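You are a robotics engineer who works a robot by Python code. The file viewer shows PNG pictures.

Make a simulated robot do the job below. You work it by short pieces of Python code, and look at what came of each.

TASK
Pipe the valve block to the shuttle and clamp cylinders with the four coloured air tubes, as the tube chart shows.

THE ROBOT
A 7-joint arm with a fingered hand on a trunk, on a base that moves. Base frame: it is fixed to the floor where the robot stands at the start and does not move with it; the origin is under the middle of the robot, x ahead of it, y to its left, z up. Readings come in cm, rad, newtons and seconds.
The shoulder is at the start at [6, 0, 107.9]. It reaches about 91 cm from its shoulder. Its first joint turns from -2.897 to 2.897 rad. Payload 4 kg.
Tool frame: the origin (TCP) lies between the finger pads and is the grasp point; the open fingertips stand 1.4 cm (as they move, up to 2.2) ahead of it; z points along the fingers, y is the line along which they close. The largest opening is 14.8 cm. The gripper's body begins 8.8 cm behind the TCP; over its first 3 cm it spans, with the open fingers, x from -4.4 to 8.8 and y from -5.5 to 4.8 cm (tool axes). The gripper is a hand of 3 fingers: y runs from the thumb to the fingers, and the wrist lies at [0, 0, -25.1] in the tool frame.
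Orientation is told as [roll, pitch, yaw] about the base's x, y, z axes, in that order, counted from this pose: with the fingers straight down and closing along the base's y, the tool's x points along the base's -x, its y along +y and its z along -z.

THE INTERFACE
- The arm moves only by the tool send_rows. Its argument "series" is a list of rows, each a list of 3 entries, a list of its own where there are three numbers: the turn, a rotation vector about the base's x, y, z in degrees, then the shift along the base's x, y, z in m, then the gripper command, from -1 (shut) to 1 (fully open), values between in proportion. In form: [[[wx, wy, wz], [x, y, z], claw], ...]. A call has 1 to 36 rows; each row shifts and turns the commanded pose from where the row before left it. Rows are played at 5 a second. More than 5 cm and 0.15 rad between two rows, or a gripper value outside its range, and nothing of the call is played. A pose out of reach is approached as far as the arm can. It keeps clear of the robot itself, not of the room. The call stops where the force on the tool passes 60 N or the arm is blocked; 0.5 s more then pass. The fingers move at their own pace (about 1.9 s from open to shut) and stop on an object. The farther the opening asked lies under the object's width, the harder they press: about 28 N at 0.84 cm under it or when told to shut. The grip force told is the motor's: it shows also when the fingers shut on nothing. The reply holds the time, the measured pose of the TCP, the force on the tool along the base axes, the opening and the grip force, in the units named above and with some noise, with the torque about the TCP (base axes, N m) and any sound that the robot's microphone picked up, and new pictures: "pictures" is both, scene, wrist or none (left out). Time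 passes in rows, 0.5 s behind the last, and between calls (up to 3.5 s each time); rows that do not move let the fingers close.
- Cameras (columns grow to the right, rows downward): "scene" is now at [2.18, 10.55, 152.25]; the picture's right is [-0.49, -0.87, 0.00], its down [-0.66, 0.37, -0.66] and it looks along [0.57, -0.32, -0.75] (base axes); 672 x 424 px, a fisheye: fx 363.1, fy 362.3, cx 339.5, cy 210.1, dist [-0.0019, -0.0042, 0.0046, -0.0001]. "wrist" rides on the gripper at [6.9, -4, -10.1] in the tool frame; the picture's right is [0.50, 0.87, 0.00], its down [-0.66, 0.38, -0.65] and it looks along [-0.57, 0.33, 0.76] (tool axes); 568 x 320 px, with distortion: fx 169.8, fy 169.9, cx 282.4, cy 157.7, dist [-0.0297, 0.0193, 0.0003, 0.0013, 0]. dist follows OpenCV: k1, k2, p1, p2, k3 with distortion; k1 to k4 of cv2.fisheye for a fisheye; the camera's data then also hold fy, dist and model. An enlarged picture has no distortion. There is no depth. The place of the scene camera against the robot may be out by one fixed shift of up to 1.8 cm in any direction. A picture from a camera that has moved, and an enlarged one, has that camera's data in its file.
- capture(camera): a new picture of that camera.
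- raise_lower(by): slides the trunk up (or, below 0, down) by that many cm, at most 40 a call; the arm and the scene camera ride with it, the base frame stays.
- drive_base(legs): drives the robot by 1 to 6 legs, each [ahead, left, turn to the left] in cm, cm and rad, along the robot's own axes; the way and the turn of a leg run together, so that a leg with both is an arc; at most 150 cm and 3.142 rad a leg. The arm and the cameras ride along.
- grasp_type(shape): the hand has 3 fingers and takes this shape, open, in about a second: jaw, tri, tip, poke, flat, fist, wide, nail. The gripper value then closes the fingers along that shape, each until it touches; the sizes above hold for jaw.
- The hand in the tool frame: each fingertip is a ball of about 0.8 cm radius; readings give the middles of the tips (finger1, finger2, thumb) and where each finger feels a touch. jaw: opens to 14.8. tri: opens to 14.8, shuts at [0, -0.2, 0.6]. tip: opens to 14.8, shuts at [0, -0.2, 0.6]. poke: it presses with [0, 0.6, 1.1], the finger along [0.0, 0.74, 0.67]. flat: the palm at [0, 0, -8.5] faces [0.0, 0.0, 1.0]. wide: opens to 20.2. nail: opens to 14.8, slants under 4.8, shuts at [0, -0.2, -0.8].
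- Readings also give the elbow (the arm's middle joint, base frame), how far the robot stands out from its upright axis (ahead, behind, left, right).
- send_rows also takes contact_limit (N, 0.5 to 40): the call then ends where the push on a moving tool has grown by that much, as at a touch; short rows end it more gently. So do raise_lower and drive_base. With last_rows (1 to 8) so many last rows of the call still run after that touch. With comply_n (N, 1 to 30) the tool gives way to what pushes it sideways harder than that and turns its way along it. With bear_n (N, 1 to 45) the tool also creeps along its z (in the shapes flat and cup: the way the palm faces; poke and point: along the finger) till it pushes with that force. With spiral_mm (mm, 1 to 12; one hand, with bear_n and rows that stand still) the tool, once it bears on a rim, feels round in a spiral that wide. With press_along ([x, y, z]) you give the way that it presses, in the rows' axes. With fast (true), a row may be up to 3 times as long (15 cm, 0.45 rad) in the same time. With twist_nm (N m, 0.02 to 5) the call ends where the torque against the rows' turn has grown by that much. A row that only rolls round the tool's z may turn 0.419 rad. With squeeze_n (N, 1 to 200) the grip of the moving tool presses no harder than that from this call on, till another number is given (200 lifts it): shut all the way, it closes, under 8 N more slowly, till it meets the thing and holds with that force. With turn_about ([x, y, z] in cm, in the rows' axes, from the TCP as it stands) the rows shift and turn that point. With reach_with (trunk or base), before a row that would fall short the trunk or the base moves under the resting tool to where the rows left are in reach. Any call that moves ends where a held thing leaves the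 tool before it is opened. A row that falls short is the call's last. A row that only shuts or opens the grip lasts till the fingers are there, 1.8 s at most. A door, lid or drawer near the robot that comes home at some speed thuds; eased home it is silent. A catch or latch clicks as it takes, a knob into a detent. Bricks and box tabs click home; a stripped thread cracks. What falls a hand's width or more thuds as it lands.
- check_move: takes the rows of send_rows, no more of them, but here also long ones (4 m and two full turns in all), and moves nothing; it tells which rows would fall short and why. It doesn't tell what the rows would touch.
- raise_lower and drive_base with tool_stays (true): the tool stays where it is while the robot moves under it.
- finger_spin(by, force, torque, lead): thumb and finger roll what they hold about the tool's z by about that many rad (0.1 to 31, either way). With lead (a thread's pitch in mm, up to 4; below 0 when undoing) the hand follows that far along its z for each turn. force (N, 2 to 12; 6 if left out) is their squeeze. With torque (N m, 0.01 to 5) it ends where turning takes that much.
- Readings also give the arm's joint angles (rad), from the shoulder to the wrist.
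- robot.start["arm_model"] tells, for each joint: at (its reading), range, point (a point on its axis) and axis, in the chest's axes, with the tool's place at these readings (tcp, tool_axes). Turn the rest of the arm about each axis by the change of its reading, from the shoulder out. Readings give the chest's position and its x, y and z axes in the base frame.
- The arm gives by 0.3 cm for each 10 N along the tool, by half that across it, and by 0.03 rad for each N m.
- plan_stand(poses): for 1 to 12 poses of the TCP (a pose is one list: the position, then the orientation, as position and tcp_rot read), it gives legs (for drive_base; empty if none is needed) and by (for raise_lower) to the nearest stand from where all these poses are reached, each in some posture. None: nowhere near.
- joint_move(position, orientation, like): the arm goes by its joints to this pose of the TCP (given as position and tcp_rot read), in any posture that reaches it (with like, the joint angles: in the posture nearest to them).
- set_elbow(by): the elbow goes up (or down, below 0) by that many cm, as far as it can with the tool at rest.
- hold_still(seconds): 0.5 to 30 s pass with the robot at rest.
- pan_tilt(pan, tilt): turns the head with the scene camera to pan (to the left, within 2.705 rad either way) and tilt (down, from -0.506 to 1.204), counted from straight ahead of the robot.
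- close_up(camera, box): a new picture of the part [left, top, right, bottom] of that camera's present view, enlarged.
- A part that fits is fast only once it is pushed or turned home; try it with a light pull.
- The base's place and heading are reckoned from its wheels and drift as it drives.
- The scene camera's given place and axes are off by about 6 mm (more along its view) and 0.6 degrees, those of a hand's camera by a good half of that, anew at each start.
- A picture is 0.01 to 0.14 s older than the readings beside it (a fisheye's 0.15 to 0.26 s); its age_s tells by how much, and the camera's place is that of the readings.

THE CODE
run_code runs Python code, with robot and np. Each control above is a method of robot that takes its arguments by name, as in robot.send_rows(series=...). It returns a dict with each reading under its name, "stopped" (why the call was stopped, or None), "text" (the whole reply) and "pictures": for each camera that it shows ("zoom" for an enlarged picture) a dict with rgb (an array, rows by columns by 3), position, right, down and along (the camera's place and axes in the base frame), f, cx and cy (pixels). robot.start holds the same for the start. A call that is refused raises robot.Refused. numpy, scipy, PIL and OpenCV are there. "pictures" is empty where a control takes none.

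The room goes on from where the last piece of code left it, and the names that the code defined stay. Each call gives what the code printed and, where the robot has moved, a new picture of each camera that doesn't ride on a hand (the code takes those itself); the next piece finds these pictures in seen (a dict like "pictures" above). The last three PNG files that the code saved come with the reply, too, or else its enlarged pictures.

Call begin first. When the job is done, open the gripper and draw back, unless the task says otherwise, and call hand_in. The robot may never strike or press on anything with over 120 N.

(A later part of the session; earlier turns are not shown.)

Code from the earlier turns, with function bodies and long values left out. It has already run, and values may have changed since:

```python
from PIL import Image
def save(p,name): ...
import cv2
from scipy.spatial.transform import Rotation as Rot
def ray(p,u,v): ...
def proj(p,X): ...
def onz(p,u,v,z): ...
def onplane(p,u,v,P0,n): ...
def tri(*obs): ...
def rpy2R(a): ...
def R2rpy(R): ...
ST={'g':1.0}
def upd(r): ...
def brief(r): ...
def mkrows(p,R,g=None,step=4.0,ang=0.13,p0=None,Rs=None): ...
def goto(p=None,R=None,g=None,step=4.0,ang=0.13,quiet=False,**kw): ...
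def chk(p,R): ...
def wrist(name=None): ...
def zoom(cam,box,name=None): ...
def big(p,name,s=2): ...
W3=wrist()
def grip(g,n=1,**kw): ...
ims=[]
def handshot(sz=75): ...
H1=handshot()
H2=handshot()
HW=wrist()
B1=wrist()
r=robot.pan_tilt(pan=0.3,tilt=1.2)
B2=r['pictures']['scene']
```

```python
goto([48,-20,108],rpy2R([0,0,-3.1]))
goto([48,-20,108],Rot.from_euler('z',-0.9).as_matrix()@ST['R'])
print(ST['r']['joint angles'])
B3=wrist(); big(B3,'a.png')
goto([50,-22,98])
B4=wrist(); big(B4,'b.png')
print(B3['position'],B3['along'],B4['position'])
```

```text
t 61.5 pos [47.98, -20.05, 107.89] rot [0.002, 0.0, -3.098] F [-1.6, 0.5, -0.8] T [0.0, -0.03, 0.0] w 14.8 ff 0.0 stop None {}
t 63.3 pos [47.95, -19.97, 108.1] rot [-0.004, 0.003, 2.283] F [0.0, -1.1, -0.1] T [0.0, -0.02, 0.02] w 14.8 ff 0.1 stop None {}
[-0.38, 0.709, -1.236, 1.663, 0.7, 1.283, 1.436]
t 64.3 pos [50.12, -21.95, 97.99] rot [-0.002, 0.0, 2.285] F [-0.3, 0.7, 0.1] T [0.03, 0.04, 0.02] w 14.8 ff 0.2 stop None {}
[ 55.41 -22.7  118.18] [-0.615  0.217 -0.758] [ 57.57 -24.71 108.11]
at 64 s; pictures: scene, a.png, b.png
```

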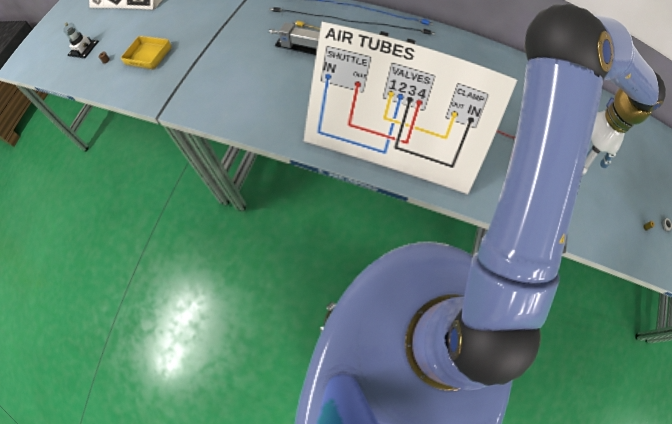

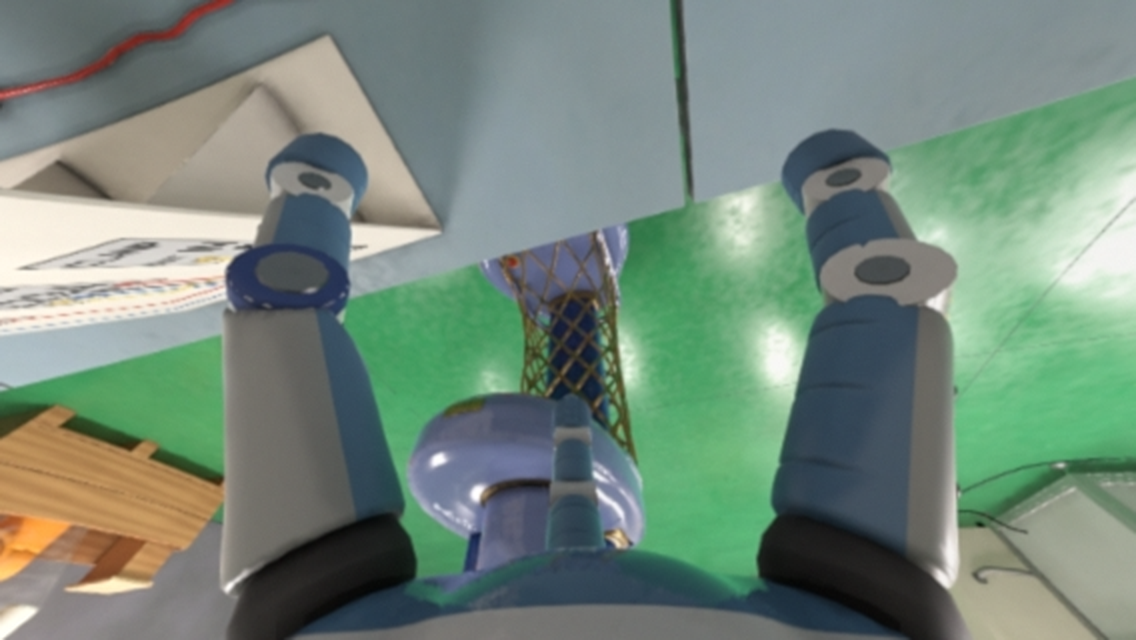

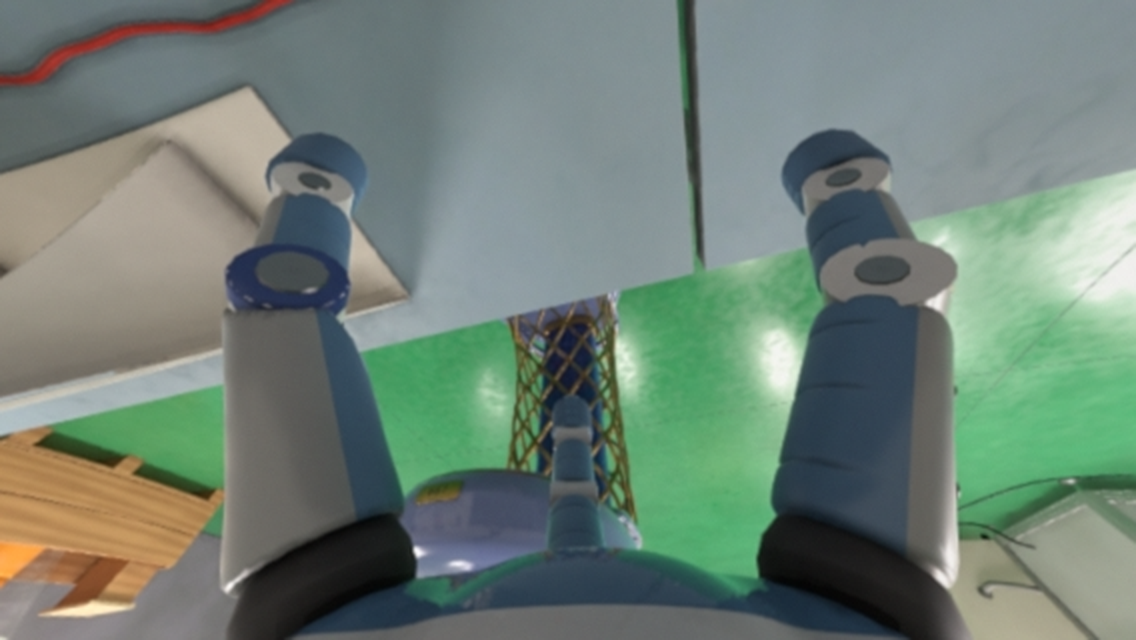

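```python
print(tri((B3,462/2,407/2),(B4,440/2,493/2)))
print('tablecorner',tri((B3,690/2,203/2),(B4,701/2,269/2)))
print('card corners',tri((B3,328/2,35/2),(B4,247/2,86/2),(W3,615/2,316/2)),tri((B3,443/2,231/2),(B4,410/2,298/2),(W3,802/2,272/2)))
print('legs',onz(B2,240,210,0),onz(B2,243,190,0))
goto([50,-22,90])
B5=wrist(); big(B5,'a.png')
for z in [80,85,90,95,100]: print(z,proj(B4,[[25,0,z]])*2,proj(B3,[[25,0,z]])*2,proj(B2,[[25,0,z]]))
```

```text
(array([23.048,  3.028, 91.821]), array([0.258, 0.258]))
tablecorner (array([ 35.811, -31.289,  79.774]), array([0.123, 0.123]))
card corners (array([61.261, -3.346, 80.854]), array([0.326, 0.318, 0.633])) (array([42.337, -2.424, 80.498]), array([0.091, 0.125, 0.195]))
legs [44.539 80.27   0.   ] [54.636 82.974  0.   ]
t 65.3 pos [50.09, -21.87, 89.89] rot [-0.004, 0.002, 2.285] F [0.1, -0.9, 0.8] T [0.0, 0.02, -0.03] w 14.8 ff 0.0 stop None {}
80 [[472.599 395.106]] [[491.855 331.559]] [[445.426 256.885]]
85 [[464.596 427.756]] [[486.11  355.466]] [[451.873 251.103]]
90 [[455.118 466.55 ]] [[479.439 383.349]] [[459.1   244.556]]
95 [[443.665 513.457]] [[471.6   416.258]] [[467.247 237.093]]
100 [[429.376 571.663]] [[462.251 455.659]] [[476.481 228.526]]
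at 65 s; pictures: scene, a.png
```

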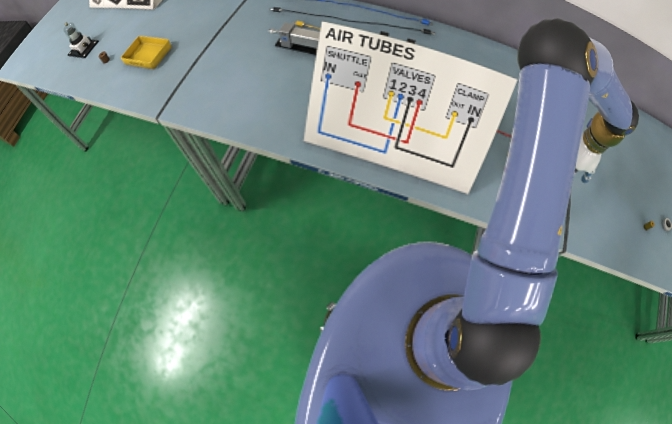

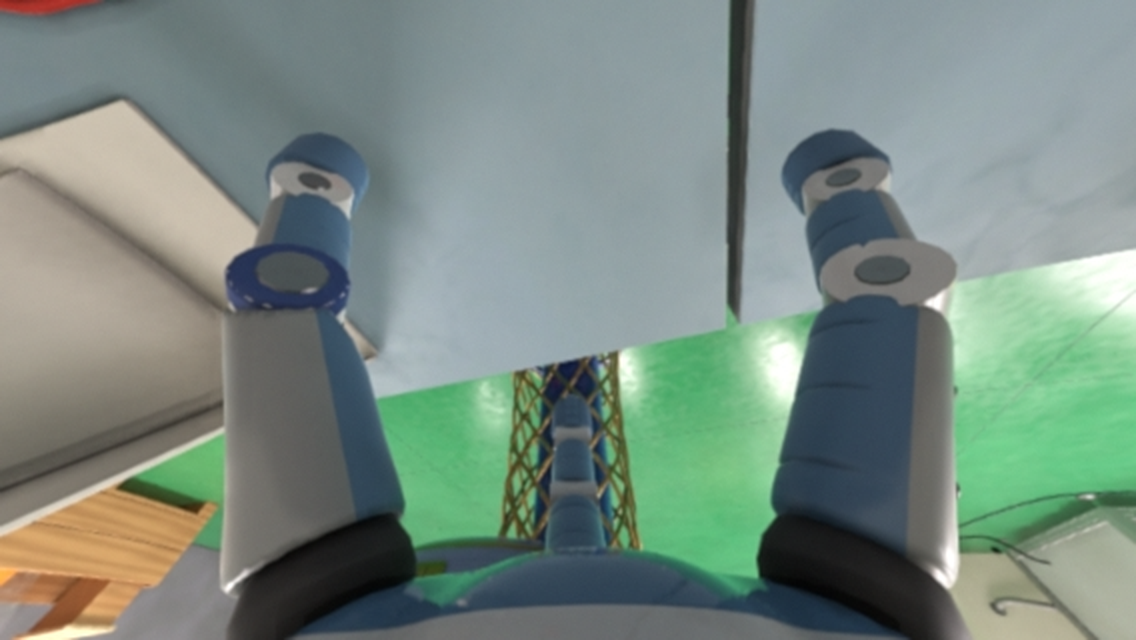

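```python
goto([52,-20,95])
goto([52,-20,95],Rot.from_euler('z',2.0).as_matrix()@ST['R'],g=-0.75)
goto([52,-18,85],rpy2R([0,0,-0.52]))
grip(-0.75,2)
r=goto([52,-18,80.5],step=0.2,contact_limit=2.5)
print(r['text'])
r=upd(robot.hold_still(seconds=1)); print(r['text'])
goto([52,-18,86])
```

```text
t 66.1 pos [51.66, -19.96, 95.03] rot [-0.004, 0.003, 2.286] F [0.3, 0.0, 0.3] T [0.02, -0.02, 0.0] w 14.8 ff 0.0 stop None {}
t 69.7 pos [52.11, -20.16, 94.97] rot [0.003, 0.003, -1.997] F [-0.3, -0.3, 0.0] T [0.01, 0.03, 0.04] w 1.88 ff 0.1 stop None {}
t 72.6 pos [52.02, -17.93, 85.19] rot [-0.004, 0.003, -0.519] F [0.2, -0.3, -0.2] T [-0.02, 0.01, 0.02] w 1.88 ff 0.0 stop None {}
t 77.8 pos [52.09, -17.94, 81.49] rot [-0.002, -0.001, -0.521] F [-0.2, 0.1, 1.8] T [0.0, 0.04, -0.03] w 1.87 ff 0.0 stop stopped in row 21: the force on the tool changed by as much as was asked; the commanded pose now lies on the row's line, as far along as the tool got {'touch': [None, None, [-0.02, -1.81, 1.43]]}
clock: 77.8
position: [52.09, -17.94, 81.49]
tcp_rot: [-0.002, -0.001, -0.521]
force: [-0.2, 0.1, 1.8]
wrist_torque: [0.0, 0.04, -0.03]
grip_width: 1.87
finger_force: 0.0
shape: jaw
fingertips: [[1.34, 0.89, 0.6], [-1.41, 0.74, 0.55], [0.0, -1.7, 0.58]]
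touch: [-, -, [-0.02, -1.81, 1.43]]
joint angles: [0.255, 0.939, -0.161, 1.651, 0.237, 0.572, -1.602]
elbow: [34.03, -7.8, 132.04]
joints allow a turn about the tool's z of: [5.236, -2.269]
trunk travel left (down, up): [-58.4, 0.6]
robot x, y, heading: [0.17, -0.01, 0.002]
stands out: [58.0, 28.5, 34.2, 26.1]
chest position: [0.08, -0.06, 114.75]
chest axes: [[1.0, 0.0, 0.0], [0.0, 1.0, 0.0], [0.0, 0.0, 1.0]]
head pan, tilt: [0.302, 1.199]
stopped in row 21: the force on the tool changed by as much as was asked; the commanded pose now lies on the row's line, as far along as the tool got
clock: 78.8
position: [52.1, -17.93, 81.52]
tcp_rot: [-0.002, -0.001, -0.521]
force: [0.4, 0.7, 2.7]
mean force: [-0.3, -0.01, 1.64]
wrist_torque: [-0.02, 0.01, -0.03]
grip_width: 1.8
finger_force: 0.0
shape: jaw
fingertips: [[1.34, 0.89, 0.6], [-1.41, 0.74, 0.55], [0.0, -1.7, 0.58]]
touch: [-, -, [0.02, -1.93, 1.5]]
joint angles: [0.255, 0.939, -0.161, 1.651, 0.237, 0.572, -1.602]
elbow: [34.29, -7.94, 131.87]
trunk travel left (down, up): [-58.4, 0.6]
robot x, y, heading: [0.17, -0.01, 0.002]
stands out: [58.0, 28.5, 34.3, 26.1]
chest position: [0.08, -0.05, 114.75]
chest axes: [[1.0, 0.0, 0.0], [0.0, 1.0, -0.0001], [0.0, 0.0001, 1.0]]
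head pan, tilt: [0.302, 1.199]
t 79.7 pos [51.98, -17.97, 85.97] rot [-0.002, -0.003, -0.521] F [0.3, -0.4, -0.4] T [0.02, 0.01, -0.05] w 1.94 ff 0.1 stop None {}
at 80 s; pictures: scene
```

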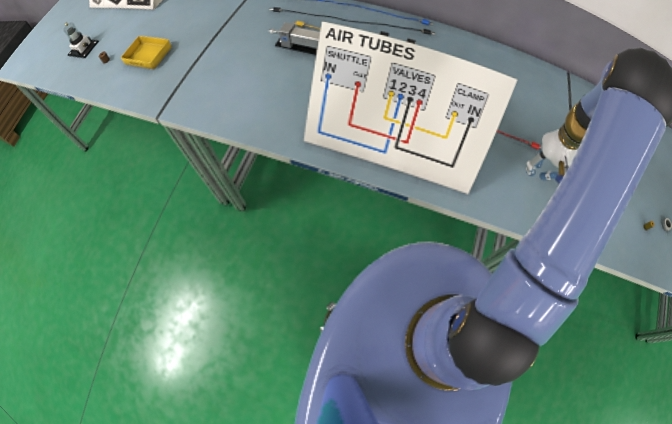

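```python
ZT=80.05
CAL=[]
def wz(X,half=35,name=None,hv=None):
    w=wrist(); uv=proj(w,X)[0]; hv=hv or half*320/568
    l=np.clip(uv[0]-half,0,568-2*half); t=np.clip(uv[1]-hv,0,320-2*hv)
    z=zoom('wrist',[l,t,l+2*half,t+2*hv],name); z['tp']=ST['p'].copy(); z['tR']=ST['R'].copy(); return z
P=[62.7,-19.8,80.8]
goto([62.7,-19.8,85],rpy2R([0,0,-0.52]),g=0.2)
for yaw in [0.75,-0.5,-1.8,-3.1]:
    cur=R2rpy(ST['R'])[2]
    goto([62.7,-19.8,85],rpy2R([0,0,yaw]),quiet=True)
    upd(robot.hold_still(seconds=0.5))
    CAL.append(wz(P,48))
    print(ST['p'],R2rpy(ST['R']),CAL[-1]['rgb'].shape,CAL[-1]['f'])
def mosaic(ps,name,cols=2):
    ims=[p['rgb'] if isinstance(p,dict) else p for p in ps]
    while len(ims)%cols: ims.append(np.zeros_like(ims[0]))
    Image.fromarray(np.vstack([np.hstack(ims[i:i+cols]) for i in range(0,len(ims),cols)])).save(name)
mosaic(CAL,'a.png')
```

```text
t 80.8 pos [62.74, -19.86, 85.01] rot [-0.003, 0.005, -0.521] F [-0.1, 0.5, 0.0] T [-0.03, -0.04, -0.01] w 8.76 ff 0.0 stop None {}
[ 62.56 -19.9   85.15] [-0.001 -0.004  0.749] (319, 568, 3) 978.4
[ 62.64 -19.77  84.84] [ 0.004 -0.004 -0.499] (319, 568, 3) 996.1
[ 62.96 -19.74  84.89] [ 0.001  0.001 -1.801] (319, 568, 3) 978.4
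[ 62.6  -19.88  85.17] [-0.004  0.    -3.095] (319, 568, 3) 996.1
at 92 s; pictures: scene, a.png
```

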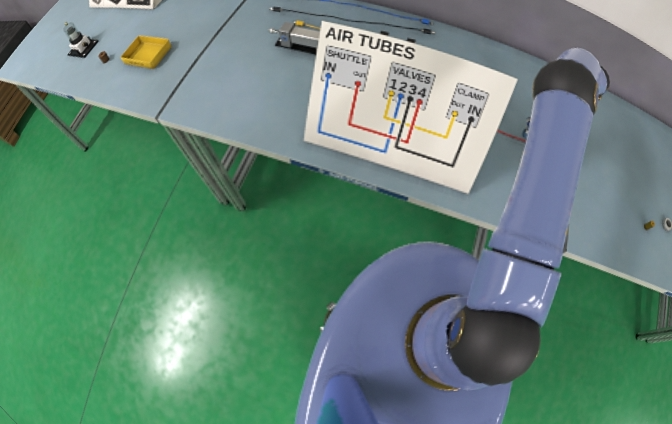

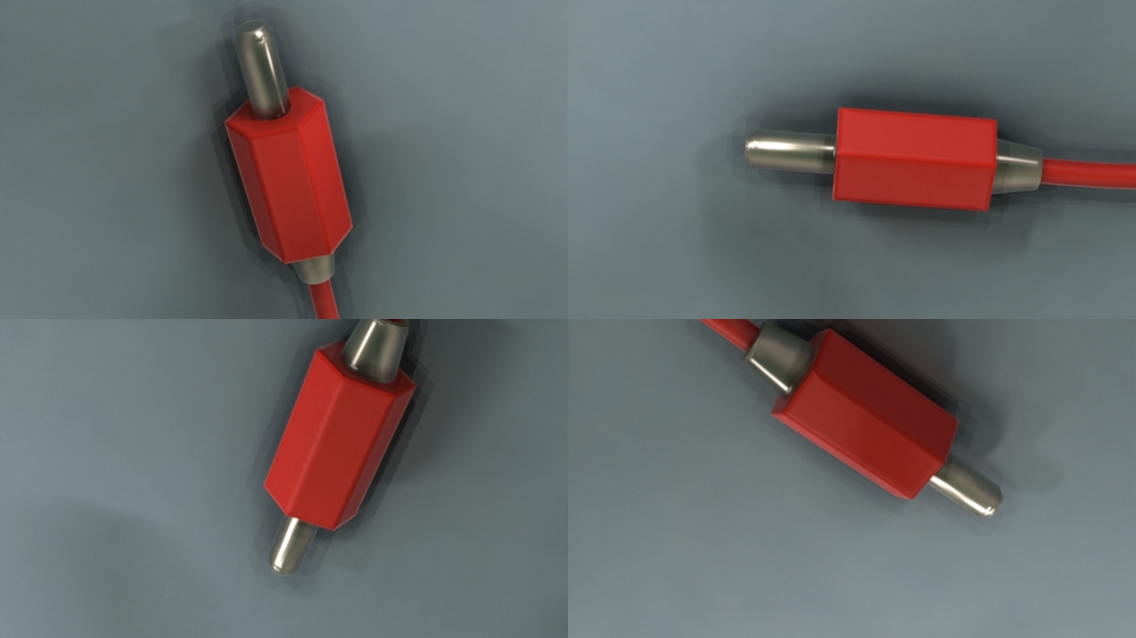

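```python
from scipy.optimize import least_squares
from scipy.spatial import ConvexHull
def cmask(rgb,col):
    h=cv2.cvtColor(cv2.GaussianBlur(rgb,(3,3),0),cv2.COLOR_RGB2HSV).astype(int); H,S,V=h[...,0],h[...,1],h[...,2]
    if col=='red': m=((H<10)|(H>170))&(S>120)&(V>40)
    if col=='yellow': m=(H>14)&(H<35)&(S>140)&(V>60)
    if col=='blue': m=(H>103)&(H<125)&(S>165)&(V>50)
    if col=='black': m=(V<52)&(S<110)
    return m.astype(np.uint8)
def hexcont(p,col):
    m=cmask(p['rgb'],col); n,l,st,_=cv2.connectedComponentsWithStats(m); k=1+np.argmax(st[1:,4])
    c=max(cv2.findContours((l==k).astype(np.uint8),cv2.RETR_EXTERNAL,cv2.CHAIN_APPROX_NONE)[0],key=len)[:,0]
    return c.astype(float)
def hexpts(c,yaw,pitch,roll,L,AF):
    a=np.arange(6)*np.pi/3+roll; r=AF/np.sqrt(3)
    q=np.array([[s*L/2,r*np.cos(t),r*np.sin(t)] for s in(1,-1) for t in a])
    return q@Rot.from_euler('yz',[pitch,yaw]).as_matrix().T+c
def fixcam(p,dt,dr):
    q=dict(p); R=p['tR']; q['position']=p['position']+R@dt
    M=Rot.from_rotvec(R@dr).as_matrix()
    for k in('right','down','along'): q[k]=M@p[k]
    return q
def hulld(uv,pts):
    e=ConvexHull(uv).equations
    return (pts@e[:,:2].T+e[:,2]).max(1)
CT=[]
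for p in CAL:
    c=hexcont(p,'red'); d=hulld(c,c); c=c[d>-1.5]; CT.append(c[::3])
def res(x):
    out=[]
    for p,c in zip(CAL,CT):
        q=fixcam(p,x[8:11],x[11:14])
        out+=list(hulld(proj(q,hexpts(x[:3],x[3],x[4],x[5],x[6],x[7])),c)+0.5)
    out+=list(x[8:11]/0.3*2)+list(x[11:14]/0.005*5)+[(x[2]-x[7]/2-ZT)*300,x[4]*500,x[5]*300]
    return np.array(out)
x0=np.array([62.7,-19.8,80.8,-1.6,0,0,2.6,1.4,0,0,0,0,0,0.])
s=least_squares(res,x0,loss='soft_l1',f_scale=2,x_scale=[1,1,1,.1,.1,.1,1,1,1,1,1,.01,.01,.01]); print(s.x,np.std(s.fun))
XS=s.x
def drawhex(p,pts,color=(0,255,0)):
    im=p['rgb'].copy(); uv=np.round(proj(p,pts)*8).astype(int)
    for i in range(6):
        for a,b in((i,(i+1)%6),(6+i,6+(i+1)%6),(i,i+6)): cv2.line(im,tuple(map(int,uv[a])),tuple(map(int,uv[b])),color,1,cv2.LINE_AA,3)
    return im
mosaic([drawhex(fixcam(p,XS[8:11],XS[11:14]),hexpts(XS[:3],*XS[3:8])) for p in CAL],'a.png')
q=fixcam(CAL[1],XS[8:11],XS[11:14])
for u,v in[(745-568,150),(836-568,153),(1042-568,168),(800-568,131),(800-568,170),(1100-568,160),(1100-568,186),(1000-568,142),(1000-568,193)]: print(onz(q,u,v,XS[2])-XS[:3])
```

```text
[ 63.134 -19.249  80.742  -1.63    0.011  -0.001   2.532   1.384  -0.673   0.075   0.217   0.001   0.     -0.   ] 3.463821488767664
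[-0.106 -2.547  0.   ]
[-0.088 -1.131  0.   ]
[0.097 2.119 0.   ]
[-0.451 -1.687  0.   ]
[ 0.225 -1.697  0.   ]
[-0.067  3.008  0.   ]
[0.398 3.094 0.   ]
[-0.34   1.403  0.   ]
[0.565 1.51  0.   ]
at 92 s; pictures: a.png
```

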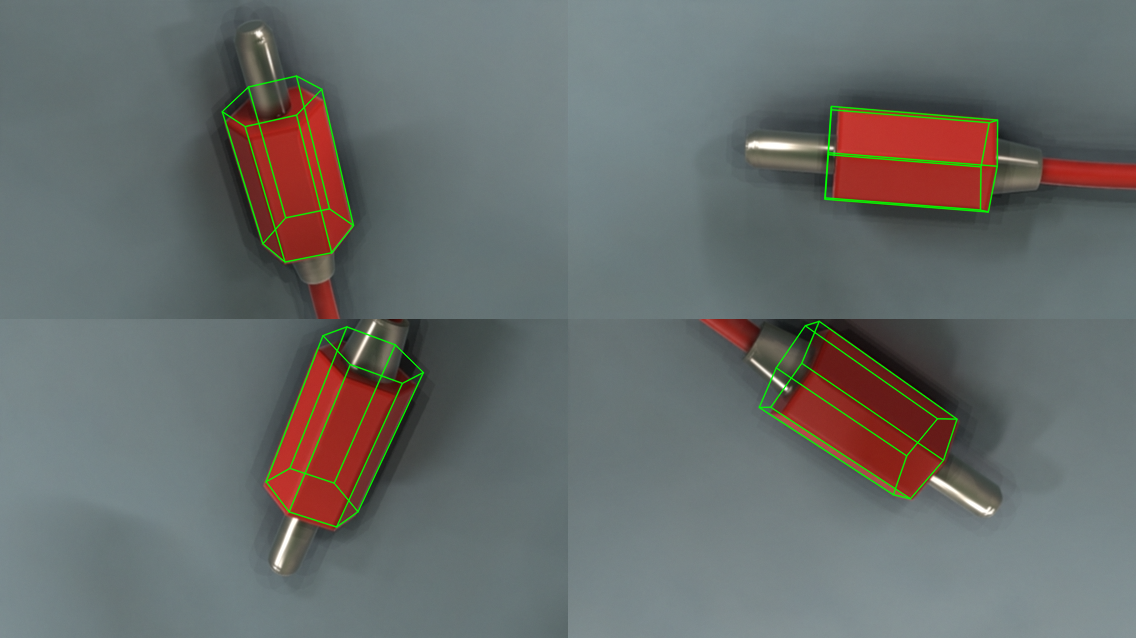

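```python
DT=np.array([-0.6,0.07,0.15]); DR=np.zeros(3)
goto([62,-20,100],rpy2R([0,0,-1.8]),g=-0.6)
goto([55,-15,117],rpy2R([0,0,-0.52]))
goto([50,0,117])
r=upd(robot.drive_base(legs=[[16,24,0]])); print(r['text'])
r=robot.pan_tilt(pan=-0.2,tilt=0.95)
```

```text
t 94.9 pos [61.8, -19.87, 99.83] rot [-0.005, 0.0, -1.805] F [0.6, 0.3, 0.0] T [0.01, 0.01, 0.03] w 2.95 ff 0.1 stop None {}
t 97.3 pos [55.12, -15.15, 116.94] rot [0.004, 0.005, -0.518] F [0.9, -0.2, 0.5] T [-0.02, 0.04, 0.01] w 2.96 ff 0.0 stop None {}
t 98.5 pos [49.93, 0.21, 117.17] rot [0.002, 0.005, -0.523] F [-0.8, 0.1, -0.3] T [-0.01, -0.05, -0.01] w 2.96 ff 0.1 stop None {}
clock: 100.7
position: [66.54, 24.27, 117.06]
tcp_rot: [0.004, 0.007, -0.523]
force: [-0.5, 0.1, -0.8]
wrist_torque: [0.02, -0.01, 0.0]
grip_width: 2.96
finger_force: 0.0
shape: jaw
fingertips: [[1.88, 1.17, 0.63], [-1.88, 1.17, 0.67], [-0.01, -2.31, 0.66]]
joint angles: [-0.178, 0.251, -0.216, 1.573, 0.061, 1.328, -1.098]
elbow: [34.2, 25.28, 146.32]
trunk travel left (down, up): [-58.3, 0.7]
robot x, y, heading: [16.71, 24.46, -0.003]
stands out: [56.3, 32.1, 34.3, 29.7]
chest position: [16.51, 24.01, 114.88]
chest axes: [[1.0, -0.0028, -0.0001], [0.0028, 1.0, -0.0003], [0.0001, 0.0003, 1.0]]
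head pan, tilt: [0.302, 1.199]
at 102 s; pictures: scene
```

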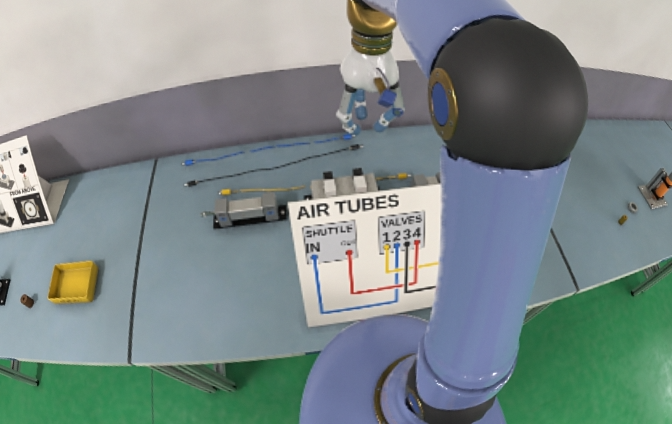

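```python
def wshot():
    w=wrist(); w['tp']=ST['p'].copy(); w['tR']=ST['R'].copy(); return fixcam(w,DT,DR)
def wz(X,half=35,name=None,hv=None):
    w=wshot(); uv=proj(w,X)[0]; hv=hv or half*320/568
    l=np.clip(uv[0]-half,0,568-2*half); t=np.clip(uv[1]-hv,0,320-2*hv)
    z=zoom('wrist',[l,t,l+2*half,t+2*hv],name); z['tp']=ST['p'].copy(); z['tR']=ST['R'].copy(); return fixcam(z,DT,DR)
goto([72,24,112],rpy2R([0,0,-0.52]),g=1)
goto([72,24,100])
V1=wshot(); big(V1,'a.png')
V1z=wz([75,22,83],55,'b.png')
goto([72,14,100]);V2=wshot(); V2z=wz([75,22,83],55,'c.png')
```

```text
t 103.0 pos [71.83, 23.94, 112.13] rot [-0.006, 0.0, -0.525] F [0.6, 0.1, 0.5] T [0.02, 0.04, 0.03] w 10.2 ff 0.1 stop None {}
t 104.8 pos [71.85, 24.11, 100.09] rot [-0.006, -0.002, -0.525] F [0.6, -0.2, 0.0] T [0.03, -0.03, -0.05] w 14.76 ff 0.2 stop None {}
t 105.9 pos [72.15, 13.91, 99.98] rot [-0.004, 0.0, -0.525] F [0.2, -0.5, -0.2] T [-0.03, -0.01, -0.01] w 14.76 ff 0.0 stop None {}
at 106 s; pictures: scene, a.png, b.png, c.png
```

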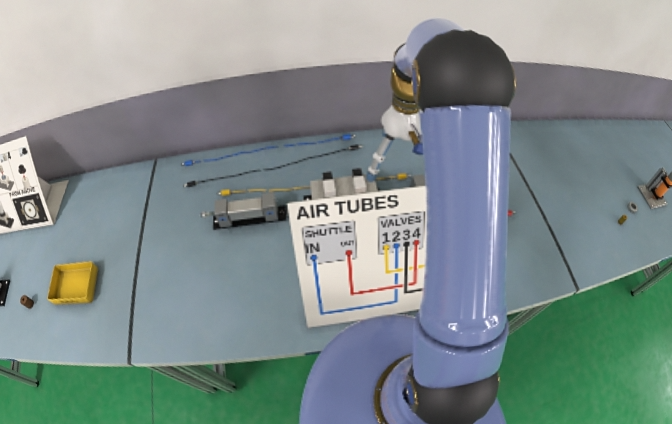

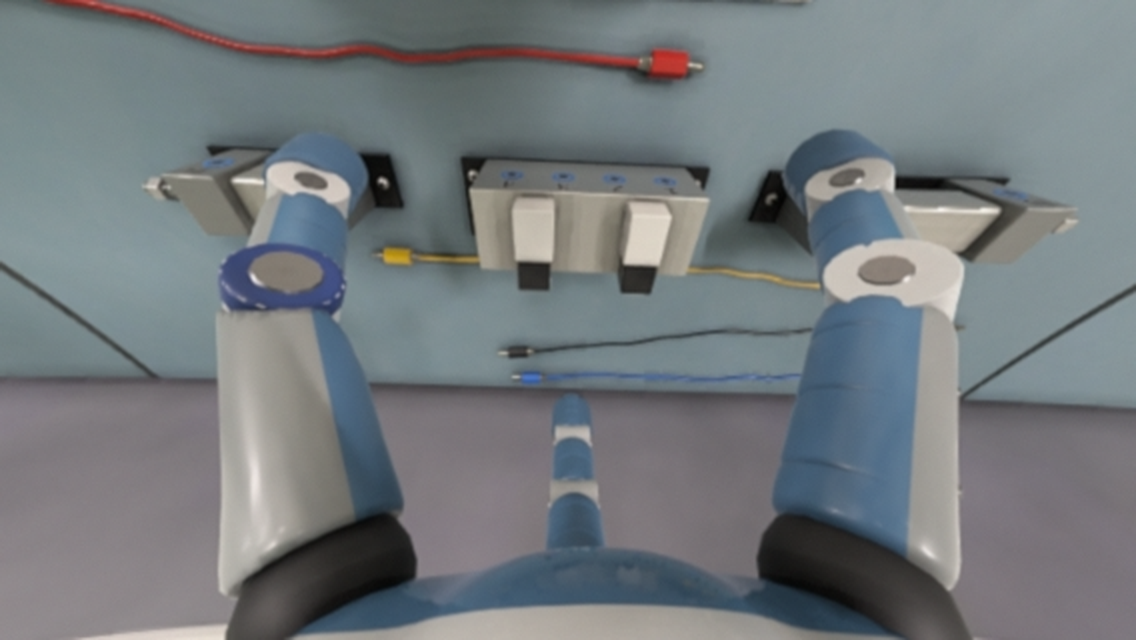

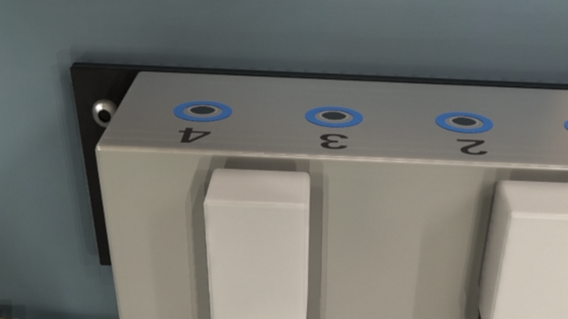

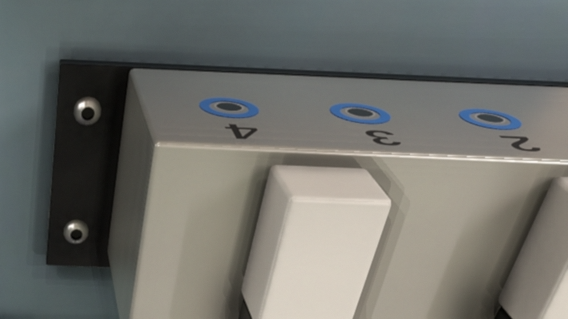

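```python
for nm,a,b in [('p4',(202,111),(228,107)),('p3',(333,116),(360,113)),('p2',(464,122),(490,119)),('topcorner',(98,150),(155,146)),('botcorner',(138,71),(131,69)),('plate',(72,65),(61,61)),('sol front top',(205,208),(290,203)),('sol front bot',(213,169),(273,165)),('screw',(104,114),(86,114))]:
    print(nm,tri((V1z,*a),(V2z,*b)))
for nm,(u,v) in dict(redL=(668,64),yelR=(397,256),blackR=(517,352),blueR=(530,378),cardL=(808,3),shplate=(770,171),shplate2=(1008,178),clplate=(390,154),clplate2=(207,147),back=(700,393)).items(): print(nm,onz(V1,u/2,v/2,ZT+0.5))
```

```text
p4 (array([73.044, 19.71 , 84.091]), array([0.036, 0.036]))
p3 (array([73.187, 23.536, 84.124]), array([0.021, 0.021]))
p2 (array([73.389, 27.398, 84.024]), array([0.02, 0.02]))
topcorner (array([73.121, 17.27 , 86.952]), array([0.033, 0.033]))
botcorner (array([72.94 , 17.249, 80.695]), array([0.015, 0.015]))
plate (array([72.847, 15.042, 80.276]), array([0.046, 0.046]))
sol front top (array([73.667, 20.365, 89.339]), array([0.045, 0.045]))
sol front bot (array([73.477, 20.359, 87.342]), array([0.034, 0.034]))
screw (array([74.326, 15.899, 80.632]), array([0.003, 0.003]))
redL [66.638 30.891 80.55 ]
yelR [82.158  6.818 80.55 ]
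blackR [96.121 17.62  80.55 ]
blueR [101.289  18.916  80.55 ]
cardL [63.609 39.133 80.55 ]
shplate [73.881 40.903 80.55 ]
shplate2 [74.67  60.664 80.55 ]
clplate [72.548  9.325 80.55 ]
clplate2 [72.082 -5.287 80.55 ]
back [104.595  43.     80.55 ]
at 106 s; pictures: none, as the robot has not moved
```

```python
WT=dict(position=np.array([6.9,-4,-10.1])+DT,f=169.8,fy=169.9,cx=282.4,cy=157.7,dist=np.array([-0.0297,0.0193,0.0003,0.0013,0]),model='radial')
Rw=V1['tR'].T
for k in('right','down','along'): WT[k]=Rw@V1[k]
print(WT, Rw@(V1['position']-V1['tp']))
for nm,(u,v),off in [('k1',(398,283),1.0),('k2',(504,262),0.85),('tip',(525,255),0),('base',(340,560),0)]:
    print(nm,onplane(WT,u/2-.25,v/2-.25,[off,0,0],[1,0,0]))
print(proj(WT,[[1.43,0.8,0.6],[-1.43,0.85,0.6],[0,-1.69,0.6]])*2+.5)
print(proj(WT,[[7.1,4.1,0.6],[-7.1,4.1,0.6],[0,-8.2,0.6]])*2+.5)
def rings(p,minA=30):
    h=cv2.cvtColor(p['rgb'],cv2.COLOR_RGB2HSV).astype(int)
    m=((h[...,0]>100)&(h[...,0]<120)&(h[...,1]>95)&(h[...,2]>80)).astype(np.uint8)
    cs,hi=cv2.findContours(m,cv2.RETR_CCOMP,cv2.CHAIN_APPROX_NONE); out=[]
    for c,hh in zip(cs,hi[0] if hi is not None else []):
        if hh[3]<0 and len(c)>20 and cv2.contourArea(c)>minA:
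            hl=cv2.convexHull(c)
            if len(hl)<6: continue
            e=cv2.fitEllipse(c); A=np.pi*e[1][0]*e[1][1]/4
            if 0.9<cv2.contourArea(c)/A<1.1 and hh[2]>=0: out.append((e[0][0],e[0][1],max(e[1]),min(e[1])))
    return np.array(sorted(out))
print(rings(V1z),rings(V2z))
SV={}
for y,tgt in [(7,[73,2,84]),(-3,[73,2,84])]:
    goto([71,y,93],quiet=True); upd(robot.hold_still(seconds=0.5)); SV[y]=wz(tgt,65); print(rings(SV[y]))
goto([72,0,100],quiet=True)
goto([73,40,100],quiet=True)
for y,tgt in [(40,[74,44.5,84]),(49,[74,44.5,84]),(52,[74.5,58,84]),(60,[74.5,58,84])]:
    goto([72,y,94],quiet=True); upd(robot.hold_still(seconds=0.5)); SV[y]=wz(tgt,45); print(rings(SV[y]))
mosaic(list(SV.values()),'a.png')
```

```text
{'position': array([ 6.3 , -3.93, -9.95]), 'f': 169.8, 'fy': 169.9, 'cx': 282.4, 'cy': 157.7, 'dist': array([-0.03 ,  0.019,  0.   ,  0.001,  0.   ]), 'model': 'radial', 'right': array([ 0.501,  0.865, -0.003]), 'down': array([-0.655,  0.377, -0.655]), 'along': array([-0.566,  0.33 ,  0.755])} [ 6.123 -4.011 -9.849]
k1 [ 1.    -4.893 -4.157]
k2 [ 0.85  -2.809 -1.466]
tip [ 0.    -1.951  0.883]
base [ 0.    -3.829 -8.665]
[[610.1   262.301]
 [570.945 314.698]
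 [530.795 262.184]]
[[807.682 170.132]
 [569.078 406.977]
 [337.797 170.305]]
[[201.999 110.759  57.945  19.186]
 [333.437 116.496  56.969  19.273]
 [463.682 122.073  56.968  19.294]] [[228.679 107.422  58.214  17.993]
 [359.923 113.221  60.15   17.306]
 [489.617 118.761  62.197  16.497]]
[[158.469 140.686  66.905  27.158]
 [412.184 150.683  62.136  27.984]]
[[163.768 135.793  63.175  26.694]
 [415.058 146.032  66.001  24.529]]
[[298.024 177.92   85.058  35.983]]
[[296.149 180.709  85.821  37.077]]
[[240.954 182.541  84.187  37.757]]
[[247.13  183.882  83.043  39.122]]
at 119 s; pictures: scene, a.png
```

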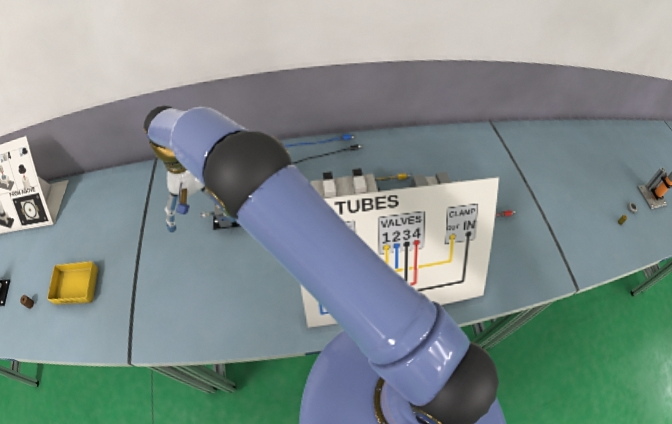

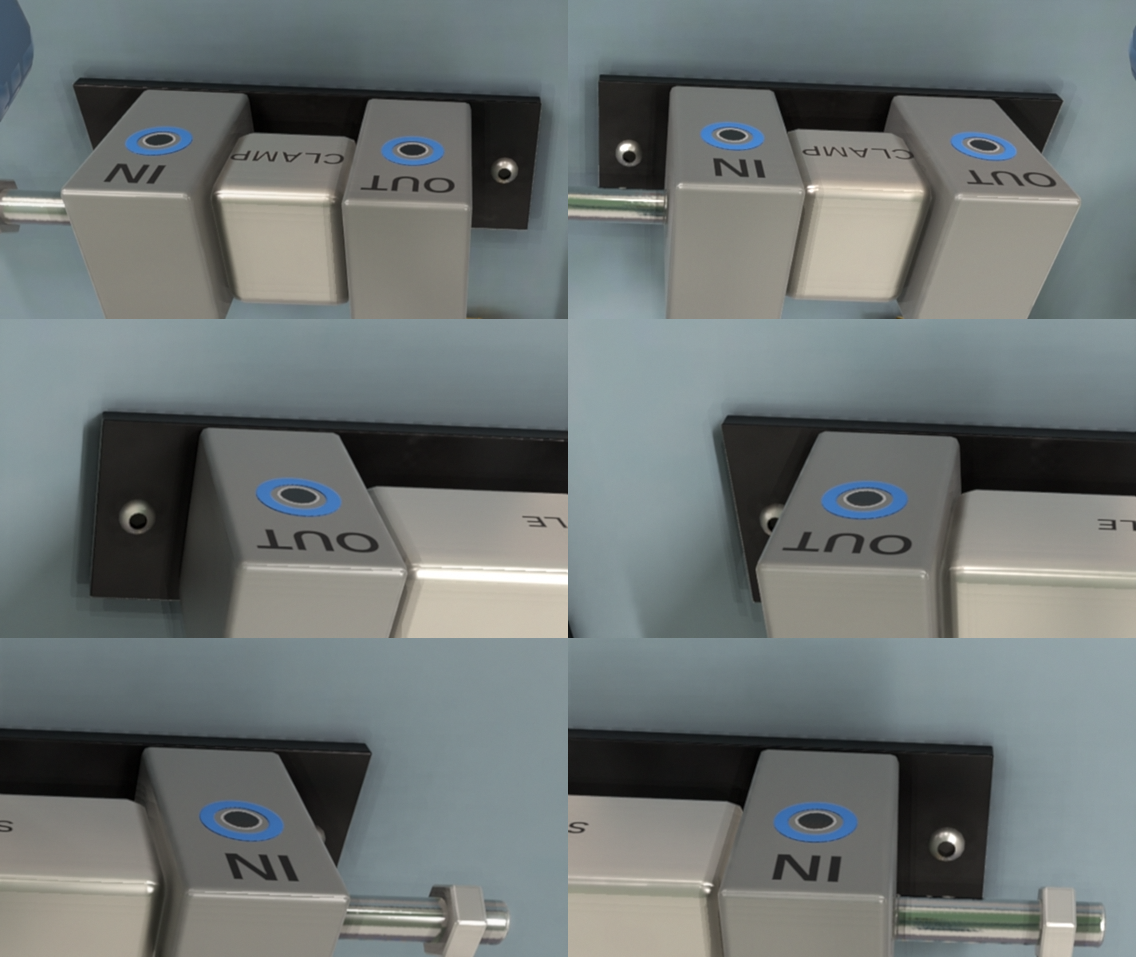

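```python
PORT={}
a,b=rings(SV[7]),rings(SV[-3])
for nm,i in(('CIN',0),('COUT',1)): X,e=tri((SV[7],*a[i,:2]),(SV[-3],*b[i,:2])); PORT[nm]=X; print(nm,X,e)
for nm,k1,k2 in(('SOUT',40,49),('SIN',52,60)): X,e=tri((SV[k1],*rings(SV[k1])[0,:2]),(SV[k2],*rings(SV[k2])[0,:2])); PORT[nm]=X; print(nm,X,e)
print(tri((SV[7],63,190),(SV[-3],667-568,186)), tri((SV[40],240,562-319),(SV[49],758-568,566-319)))
for dt in [DT,np.zeros(3)]:
    W=dict(WT); W['position']=np.array([6.9,-4,-10.1])+dt
    print(proj(W,[[1.43,0.8,0.6],[-1.43,0.85,0.6],[0,-1.69,0.6],[7.1,4.1,0.6],[-7.1,4.1,0.6],[0,-8.2,0.6]]).ravel()*2+.5)
goto([68,60,98],quiet=True)
grip(-0.75,2); tips=np.mean([upd(robot.hold_still(seconds=0.5))['fingertips'] for i in range(2)],0); print(tips)
F1=zoom('wrist',[226,108,346,176+10],'a.png')
P_=[np.array(upd(robot.hold_still(seconds=0.5))['position']+ST['r']['tcp_rot']) for i in range(6)]; print(np.array(P_))
print([wrist()['position'] for i in range(4)])
```

```text
CIN [72.218 -1.4   84.064] [0.061 0.061]
COUT [72.501  5.472 84.065] [0.06 0.06]
SOUT [74.171 44.702 84.309] [0.046 0.046]
SIN [74.958 57.174 83.894] [0.001 0.001]
(array([72.528, -3.172, 86.278]), array([0.038, 0.038])) (array([74.211, 43.182, 86.96 ]), array([0.062, 0.062]))
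[610.1   262.301 570.945 314.698 530.795 262.184 807.682 170.132 569.078 406.977 337.797 170.305]
[602.041 272.817 565.083 322.31  525.675 272.722 789.302 186.728 564.618 410.466 340.318 186.945]
[[ 1.55  0.8   0.56]
 [-1.5   0.92  0.65]
 [ 0.07 -1.72  0.64]]
[[67.92  60.22  97.97  -0.003 -0.002 -0.525]
 [67.92  60.22  97.97  -0.003 -0.002 -0.525]
 [67.92  60.22  97.97  -0.003 -0.002 -0.525]
 [67.92  60.22  97.97  -0.003 -0.002 -0.525]
 [67.92  60.22  97.97  -0.003 -0.002 -0.525]
 [67.92  60.22  97.97  -0.003 -0.002 -0.525]]
[array([ 60.14,  60.26, 108.09]), array([ 60.14,  60.26, 108.09]), array([ 60.14,  60.26, 108.09]), array([ 60.14,  60.26, 108.09])]
at 127 s; pictures: scene, a.png
```

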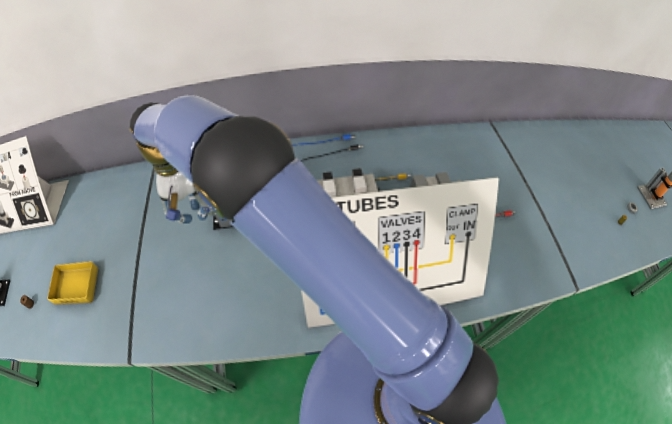

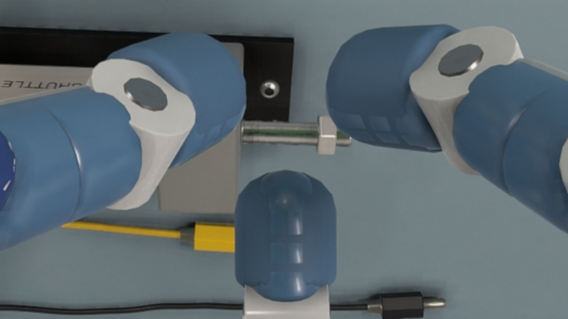

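```python
goto([70,55,100],g=0.2,quiet=True)
goto([71,0,100],quiet=True)
goto([66,-19.5,98],quiet=True)
CAL2=[]
def rawz(X,half):
    w=wshot(); uv=proj(w,X)[0]; hv=half*320/568
    l=np.clip(uv[0]-half,0,568-2*half); t=np.clip(uv[1]-hv,0,320-2*hv)
    z=zoom('wrist',[l,t,l+2*half,t+2*hv]); z['tp']=ST['p'].copy(); z['tR']=ST['R'].copy(); return z
P=np.array([63.2,-19.4,80.75])
for yaw,dz,dx,dy in [(0.3,4,0,0),(0.0,12,1,-1),(-0.5,3.5,0,0),(-1.0,13,0,-2),(-1.5,3.5,0,0),(-2.0,12,-1,-2),(-2.5,3.5,0,0),(-3.0,12,-2,0),(-3.5,3.5,0,0),(-4.0,12,-2,0),(-4.4,3.5,0,0),(-3.2,3.5,0,0)]:
    goto(P+[dx,dy,dz],rpy2R([0,0,yaw]),quiet=True)
    upd(robot.hold_still(seconds=0.5))
    CAL2.append(rawz(P,50))
    print(ST['p'],R2rpy(ST['R']),CAL2[-1]['tR'].T@(CAL2[-1]['position']-ST['p']),ST['r']['joint angles'][6])
mosaic([cv2.resize(p['rgb'],(379,213)) for p in CAL2],'a.png',3)
```

```text
[ 63.16 -19.42  84.72] [ 0.002 -0.002  0.304] [  7.013  -3.957 -10.122] -2.728
[ 64.2  -20.28  92.71] [0.    0.    0.001] [  6.934  -3.983 -10.2  ] -2.442
[ 63.06 -19.47  84.36] [-0.001 -0.003 -0.503] [  6.839  -3.892 -10.087] -2.005
[ 63.31 -21.5   93.92] [ 0.    -0.002 -0.998] [  6.986  -3.871 -10.044] -1.566
[ 63.43 -19.17  84.17] [-0.003  0.007 -1.5  ] [  6.943  -4.185 -10.199] -1.115
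[ 61.82 -21.41  92.75] [ 0.002 -0.007 -2.   ] [  6.753  -3.861 -10.155] -0.674
[ 63.32 -19.56  84.2 ] [-0.002  0.003 -2.501] [  6.911  -3.996 -10.081] -0.215
[ 61.07 -19.21  92.71] [ 0.002  0.002 -2.998] [  6.889  -3.948 -10.004] 0.201
[ 63.41 -19.5   84.39] [-0.004  0.     2.785] [ 6.93  -3.923 -9.974] 0.712
[ 61.12 -19.46  92.7 ] [ 0.004 -0.002  2.281] [  6.896  -3.969 -10.11 ] 1.141
[ 63.33 -19.14  84.24] [-0.004 -0.004  1.88 ] [  7.01   -3.94  -10.232] 1.555
[ 63.23 -19.69  84.26] [0.002 0.004 3.082] [  6.86   -3.883 -10.09 ] 0.412
at 155 s; pictures: scene, a.png
```

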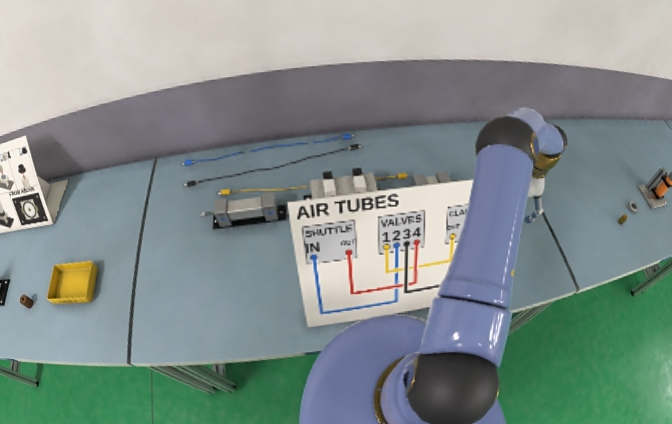

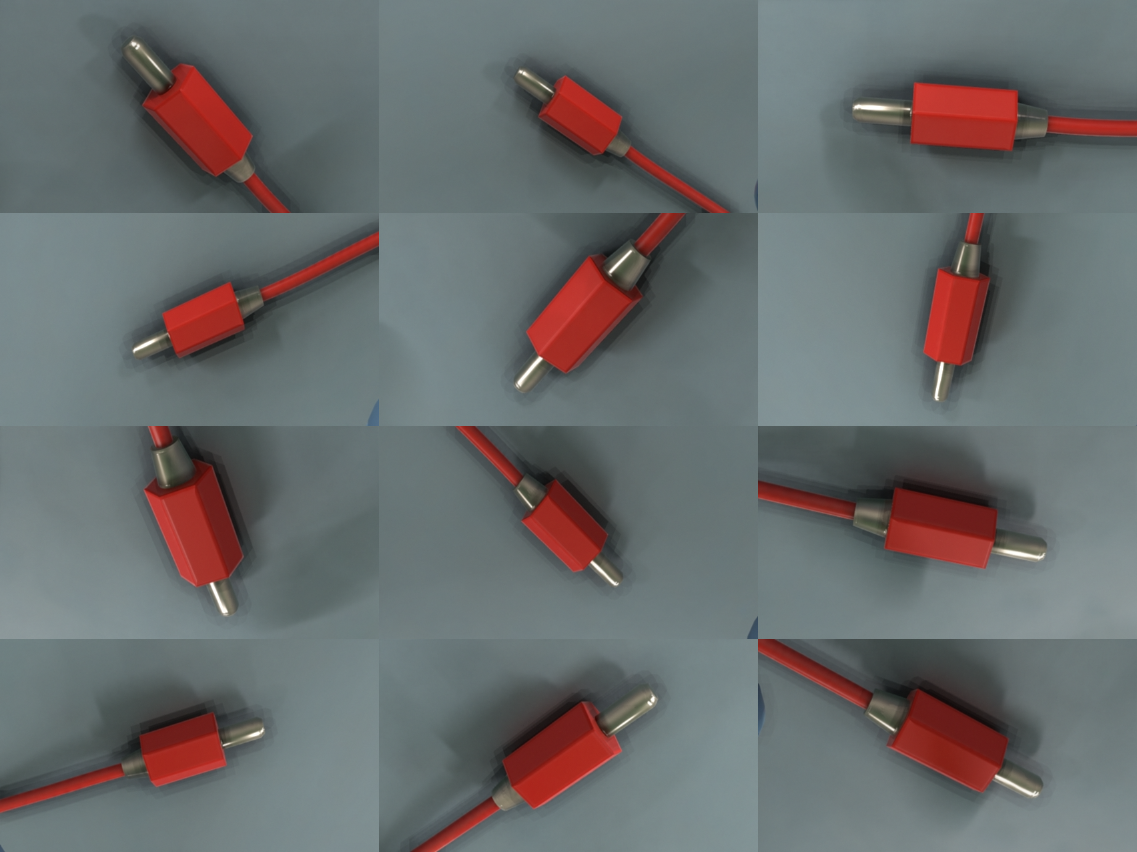

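```python
CT2=[]
for p in CAL2:
    c=hexcont(p,'red'); d=hulld(c,c); c=c[d>-1.5]; CT2.append(c[::4])
def res2(x):
    out=[]
    for i,(p,c) in enumerate(zip(CAL2,CT2)):
        q=fixcam(p,x[8:11],x[11:14]); q['position']=q['position']+x[14+3*i:17+3*i]
        out+=list((hulld(proj(q,hexpts(x[:3],x[3],x[4],x[5],x[6],x[7])),c)+0.5)/2)
    out+=list(x[8:11]/0.4)+list(x[11:14]/0.006)+[(x[2]-x[7]/2-ZT)/0.05,x[4]/0.01,x[5]/0.01]+list(x[14:]/0.1)
    return np.array(out)
x0=np.r_[XS,np.zeros(36)]
s=least_squares(res2,x0,x_scale=np.r_[[1,1,1,.1,.1,.1,1,1,1,1,1,.01,.01,.01],np.ones(36)]); print(s.x[:14],np.std(s.fun)); print(s.x[14:].reshape(-1,3))
print(np.sqrt(np.diag(np.linalg.inv(s.jac.T@s.jac)))[:14])
XS2=s.x
ims=[]
for i,p in enumerate(CAL2[:6]):
    q=fixcam(p,XS2[8:11],XS2[11:14]); q['position']=q['position']+XS2[14+3*i:17+3*i]; ims.append(drawhex(q,hexpts(XS2[:3],*XS2[3:8])))
mosaic(ims,'a.png')
def toolcam(p,dt,dr):
    # camera of picture p expressed in the tool frame
    q=dict(p); M=Rot.from_rotvec(dr).as_matrix(); q['position']=np.array([6.9,-4,-10.1])+dt
    for k in AX: q[k]=M@AX[k]
    return q
AX={k:np.mean([p['tR'].T@p[k] for p in CAL2],0) for k in('right','down','along')}; print(AX)
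print(proj(toolcam(F1,XS2[8:11],XS2[11:14]),tips), F1['f'])
```

```text
[ 63.315 -19.103  80.751  -1.636   0.003  -0.011   2.418   1.4    -0.499  -0.084   0.041  -0.003  -0.003   0.001] 0.3037600669348973
[[ 0.051  0.019 -0.053]
 [ 0.034 -0.039  0.027]
 [ 0.013  0.045 -0.106]
 [-0.009 -0.075 -0.074]
 [ 0.053  0.013  0.125]
 [-0.018  0.062  0.023]
 [-0.049  0.059  0.076]
 [ 0.042 -0.012  0.073]
 [-0.05  -0.022  0.013]
 [-0.014 -0.078 -0.017]
 [-0.032 -0.035 -0.079]
 [-0.022  0.061 -0.011]]
[0.03  0.03  0.05  0.006 0.004 0.006 0.019 0.011 0.088 0.086 0.141 0.004 0.004 0.006]
{'right': array([ 0.5  ,  0.866, -0.001]), 'down': array([-0.656,  0.378, -0.653]), 'along': array([-0.566,  0.327,  0.757])}
[[369.578  93.724]
 [287.578 204.352]
 [206.578  92.666]] 691.7
at 155 s; pictures: a.png
```

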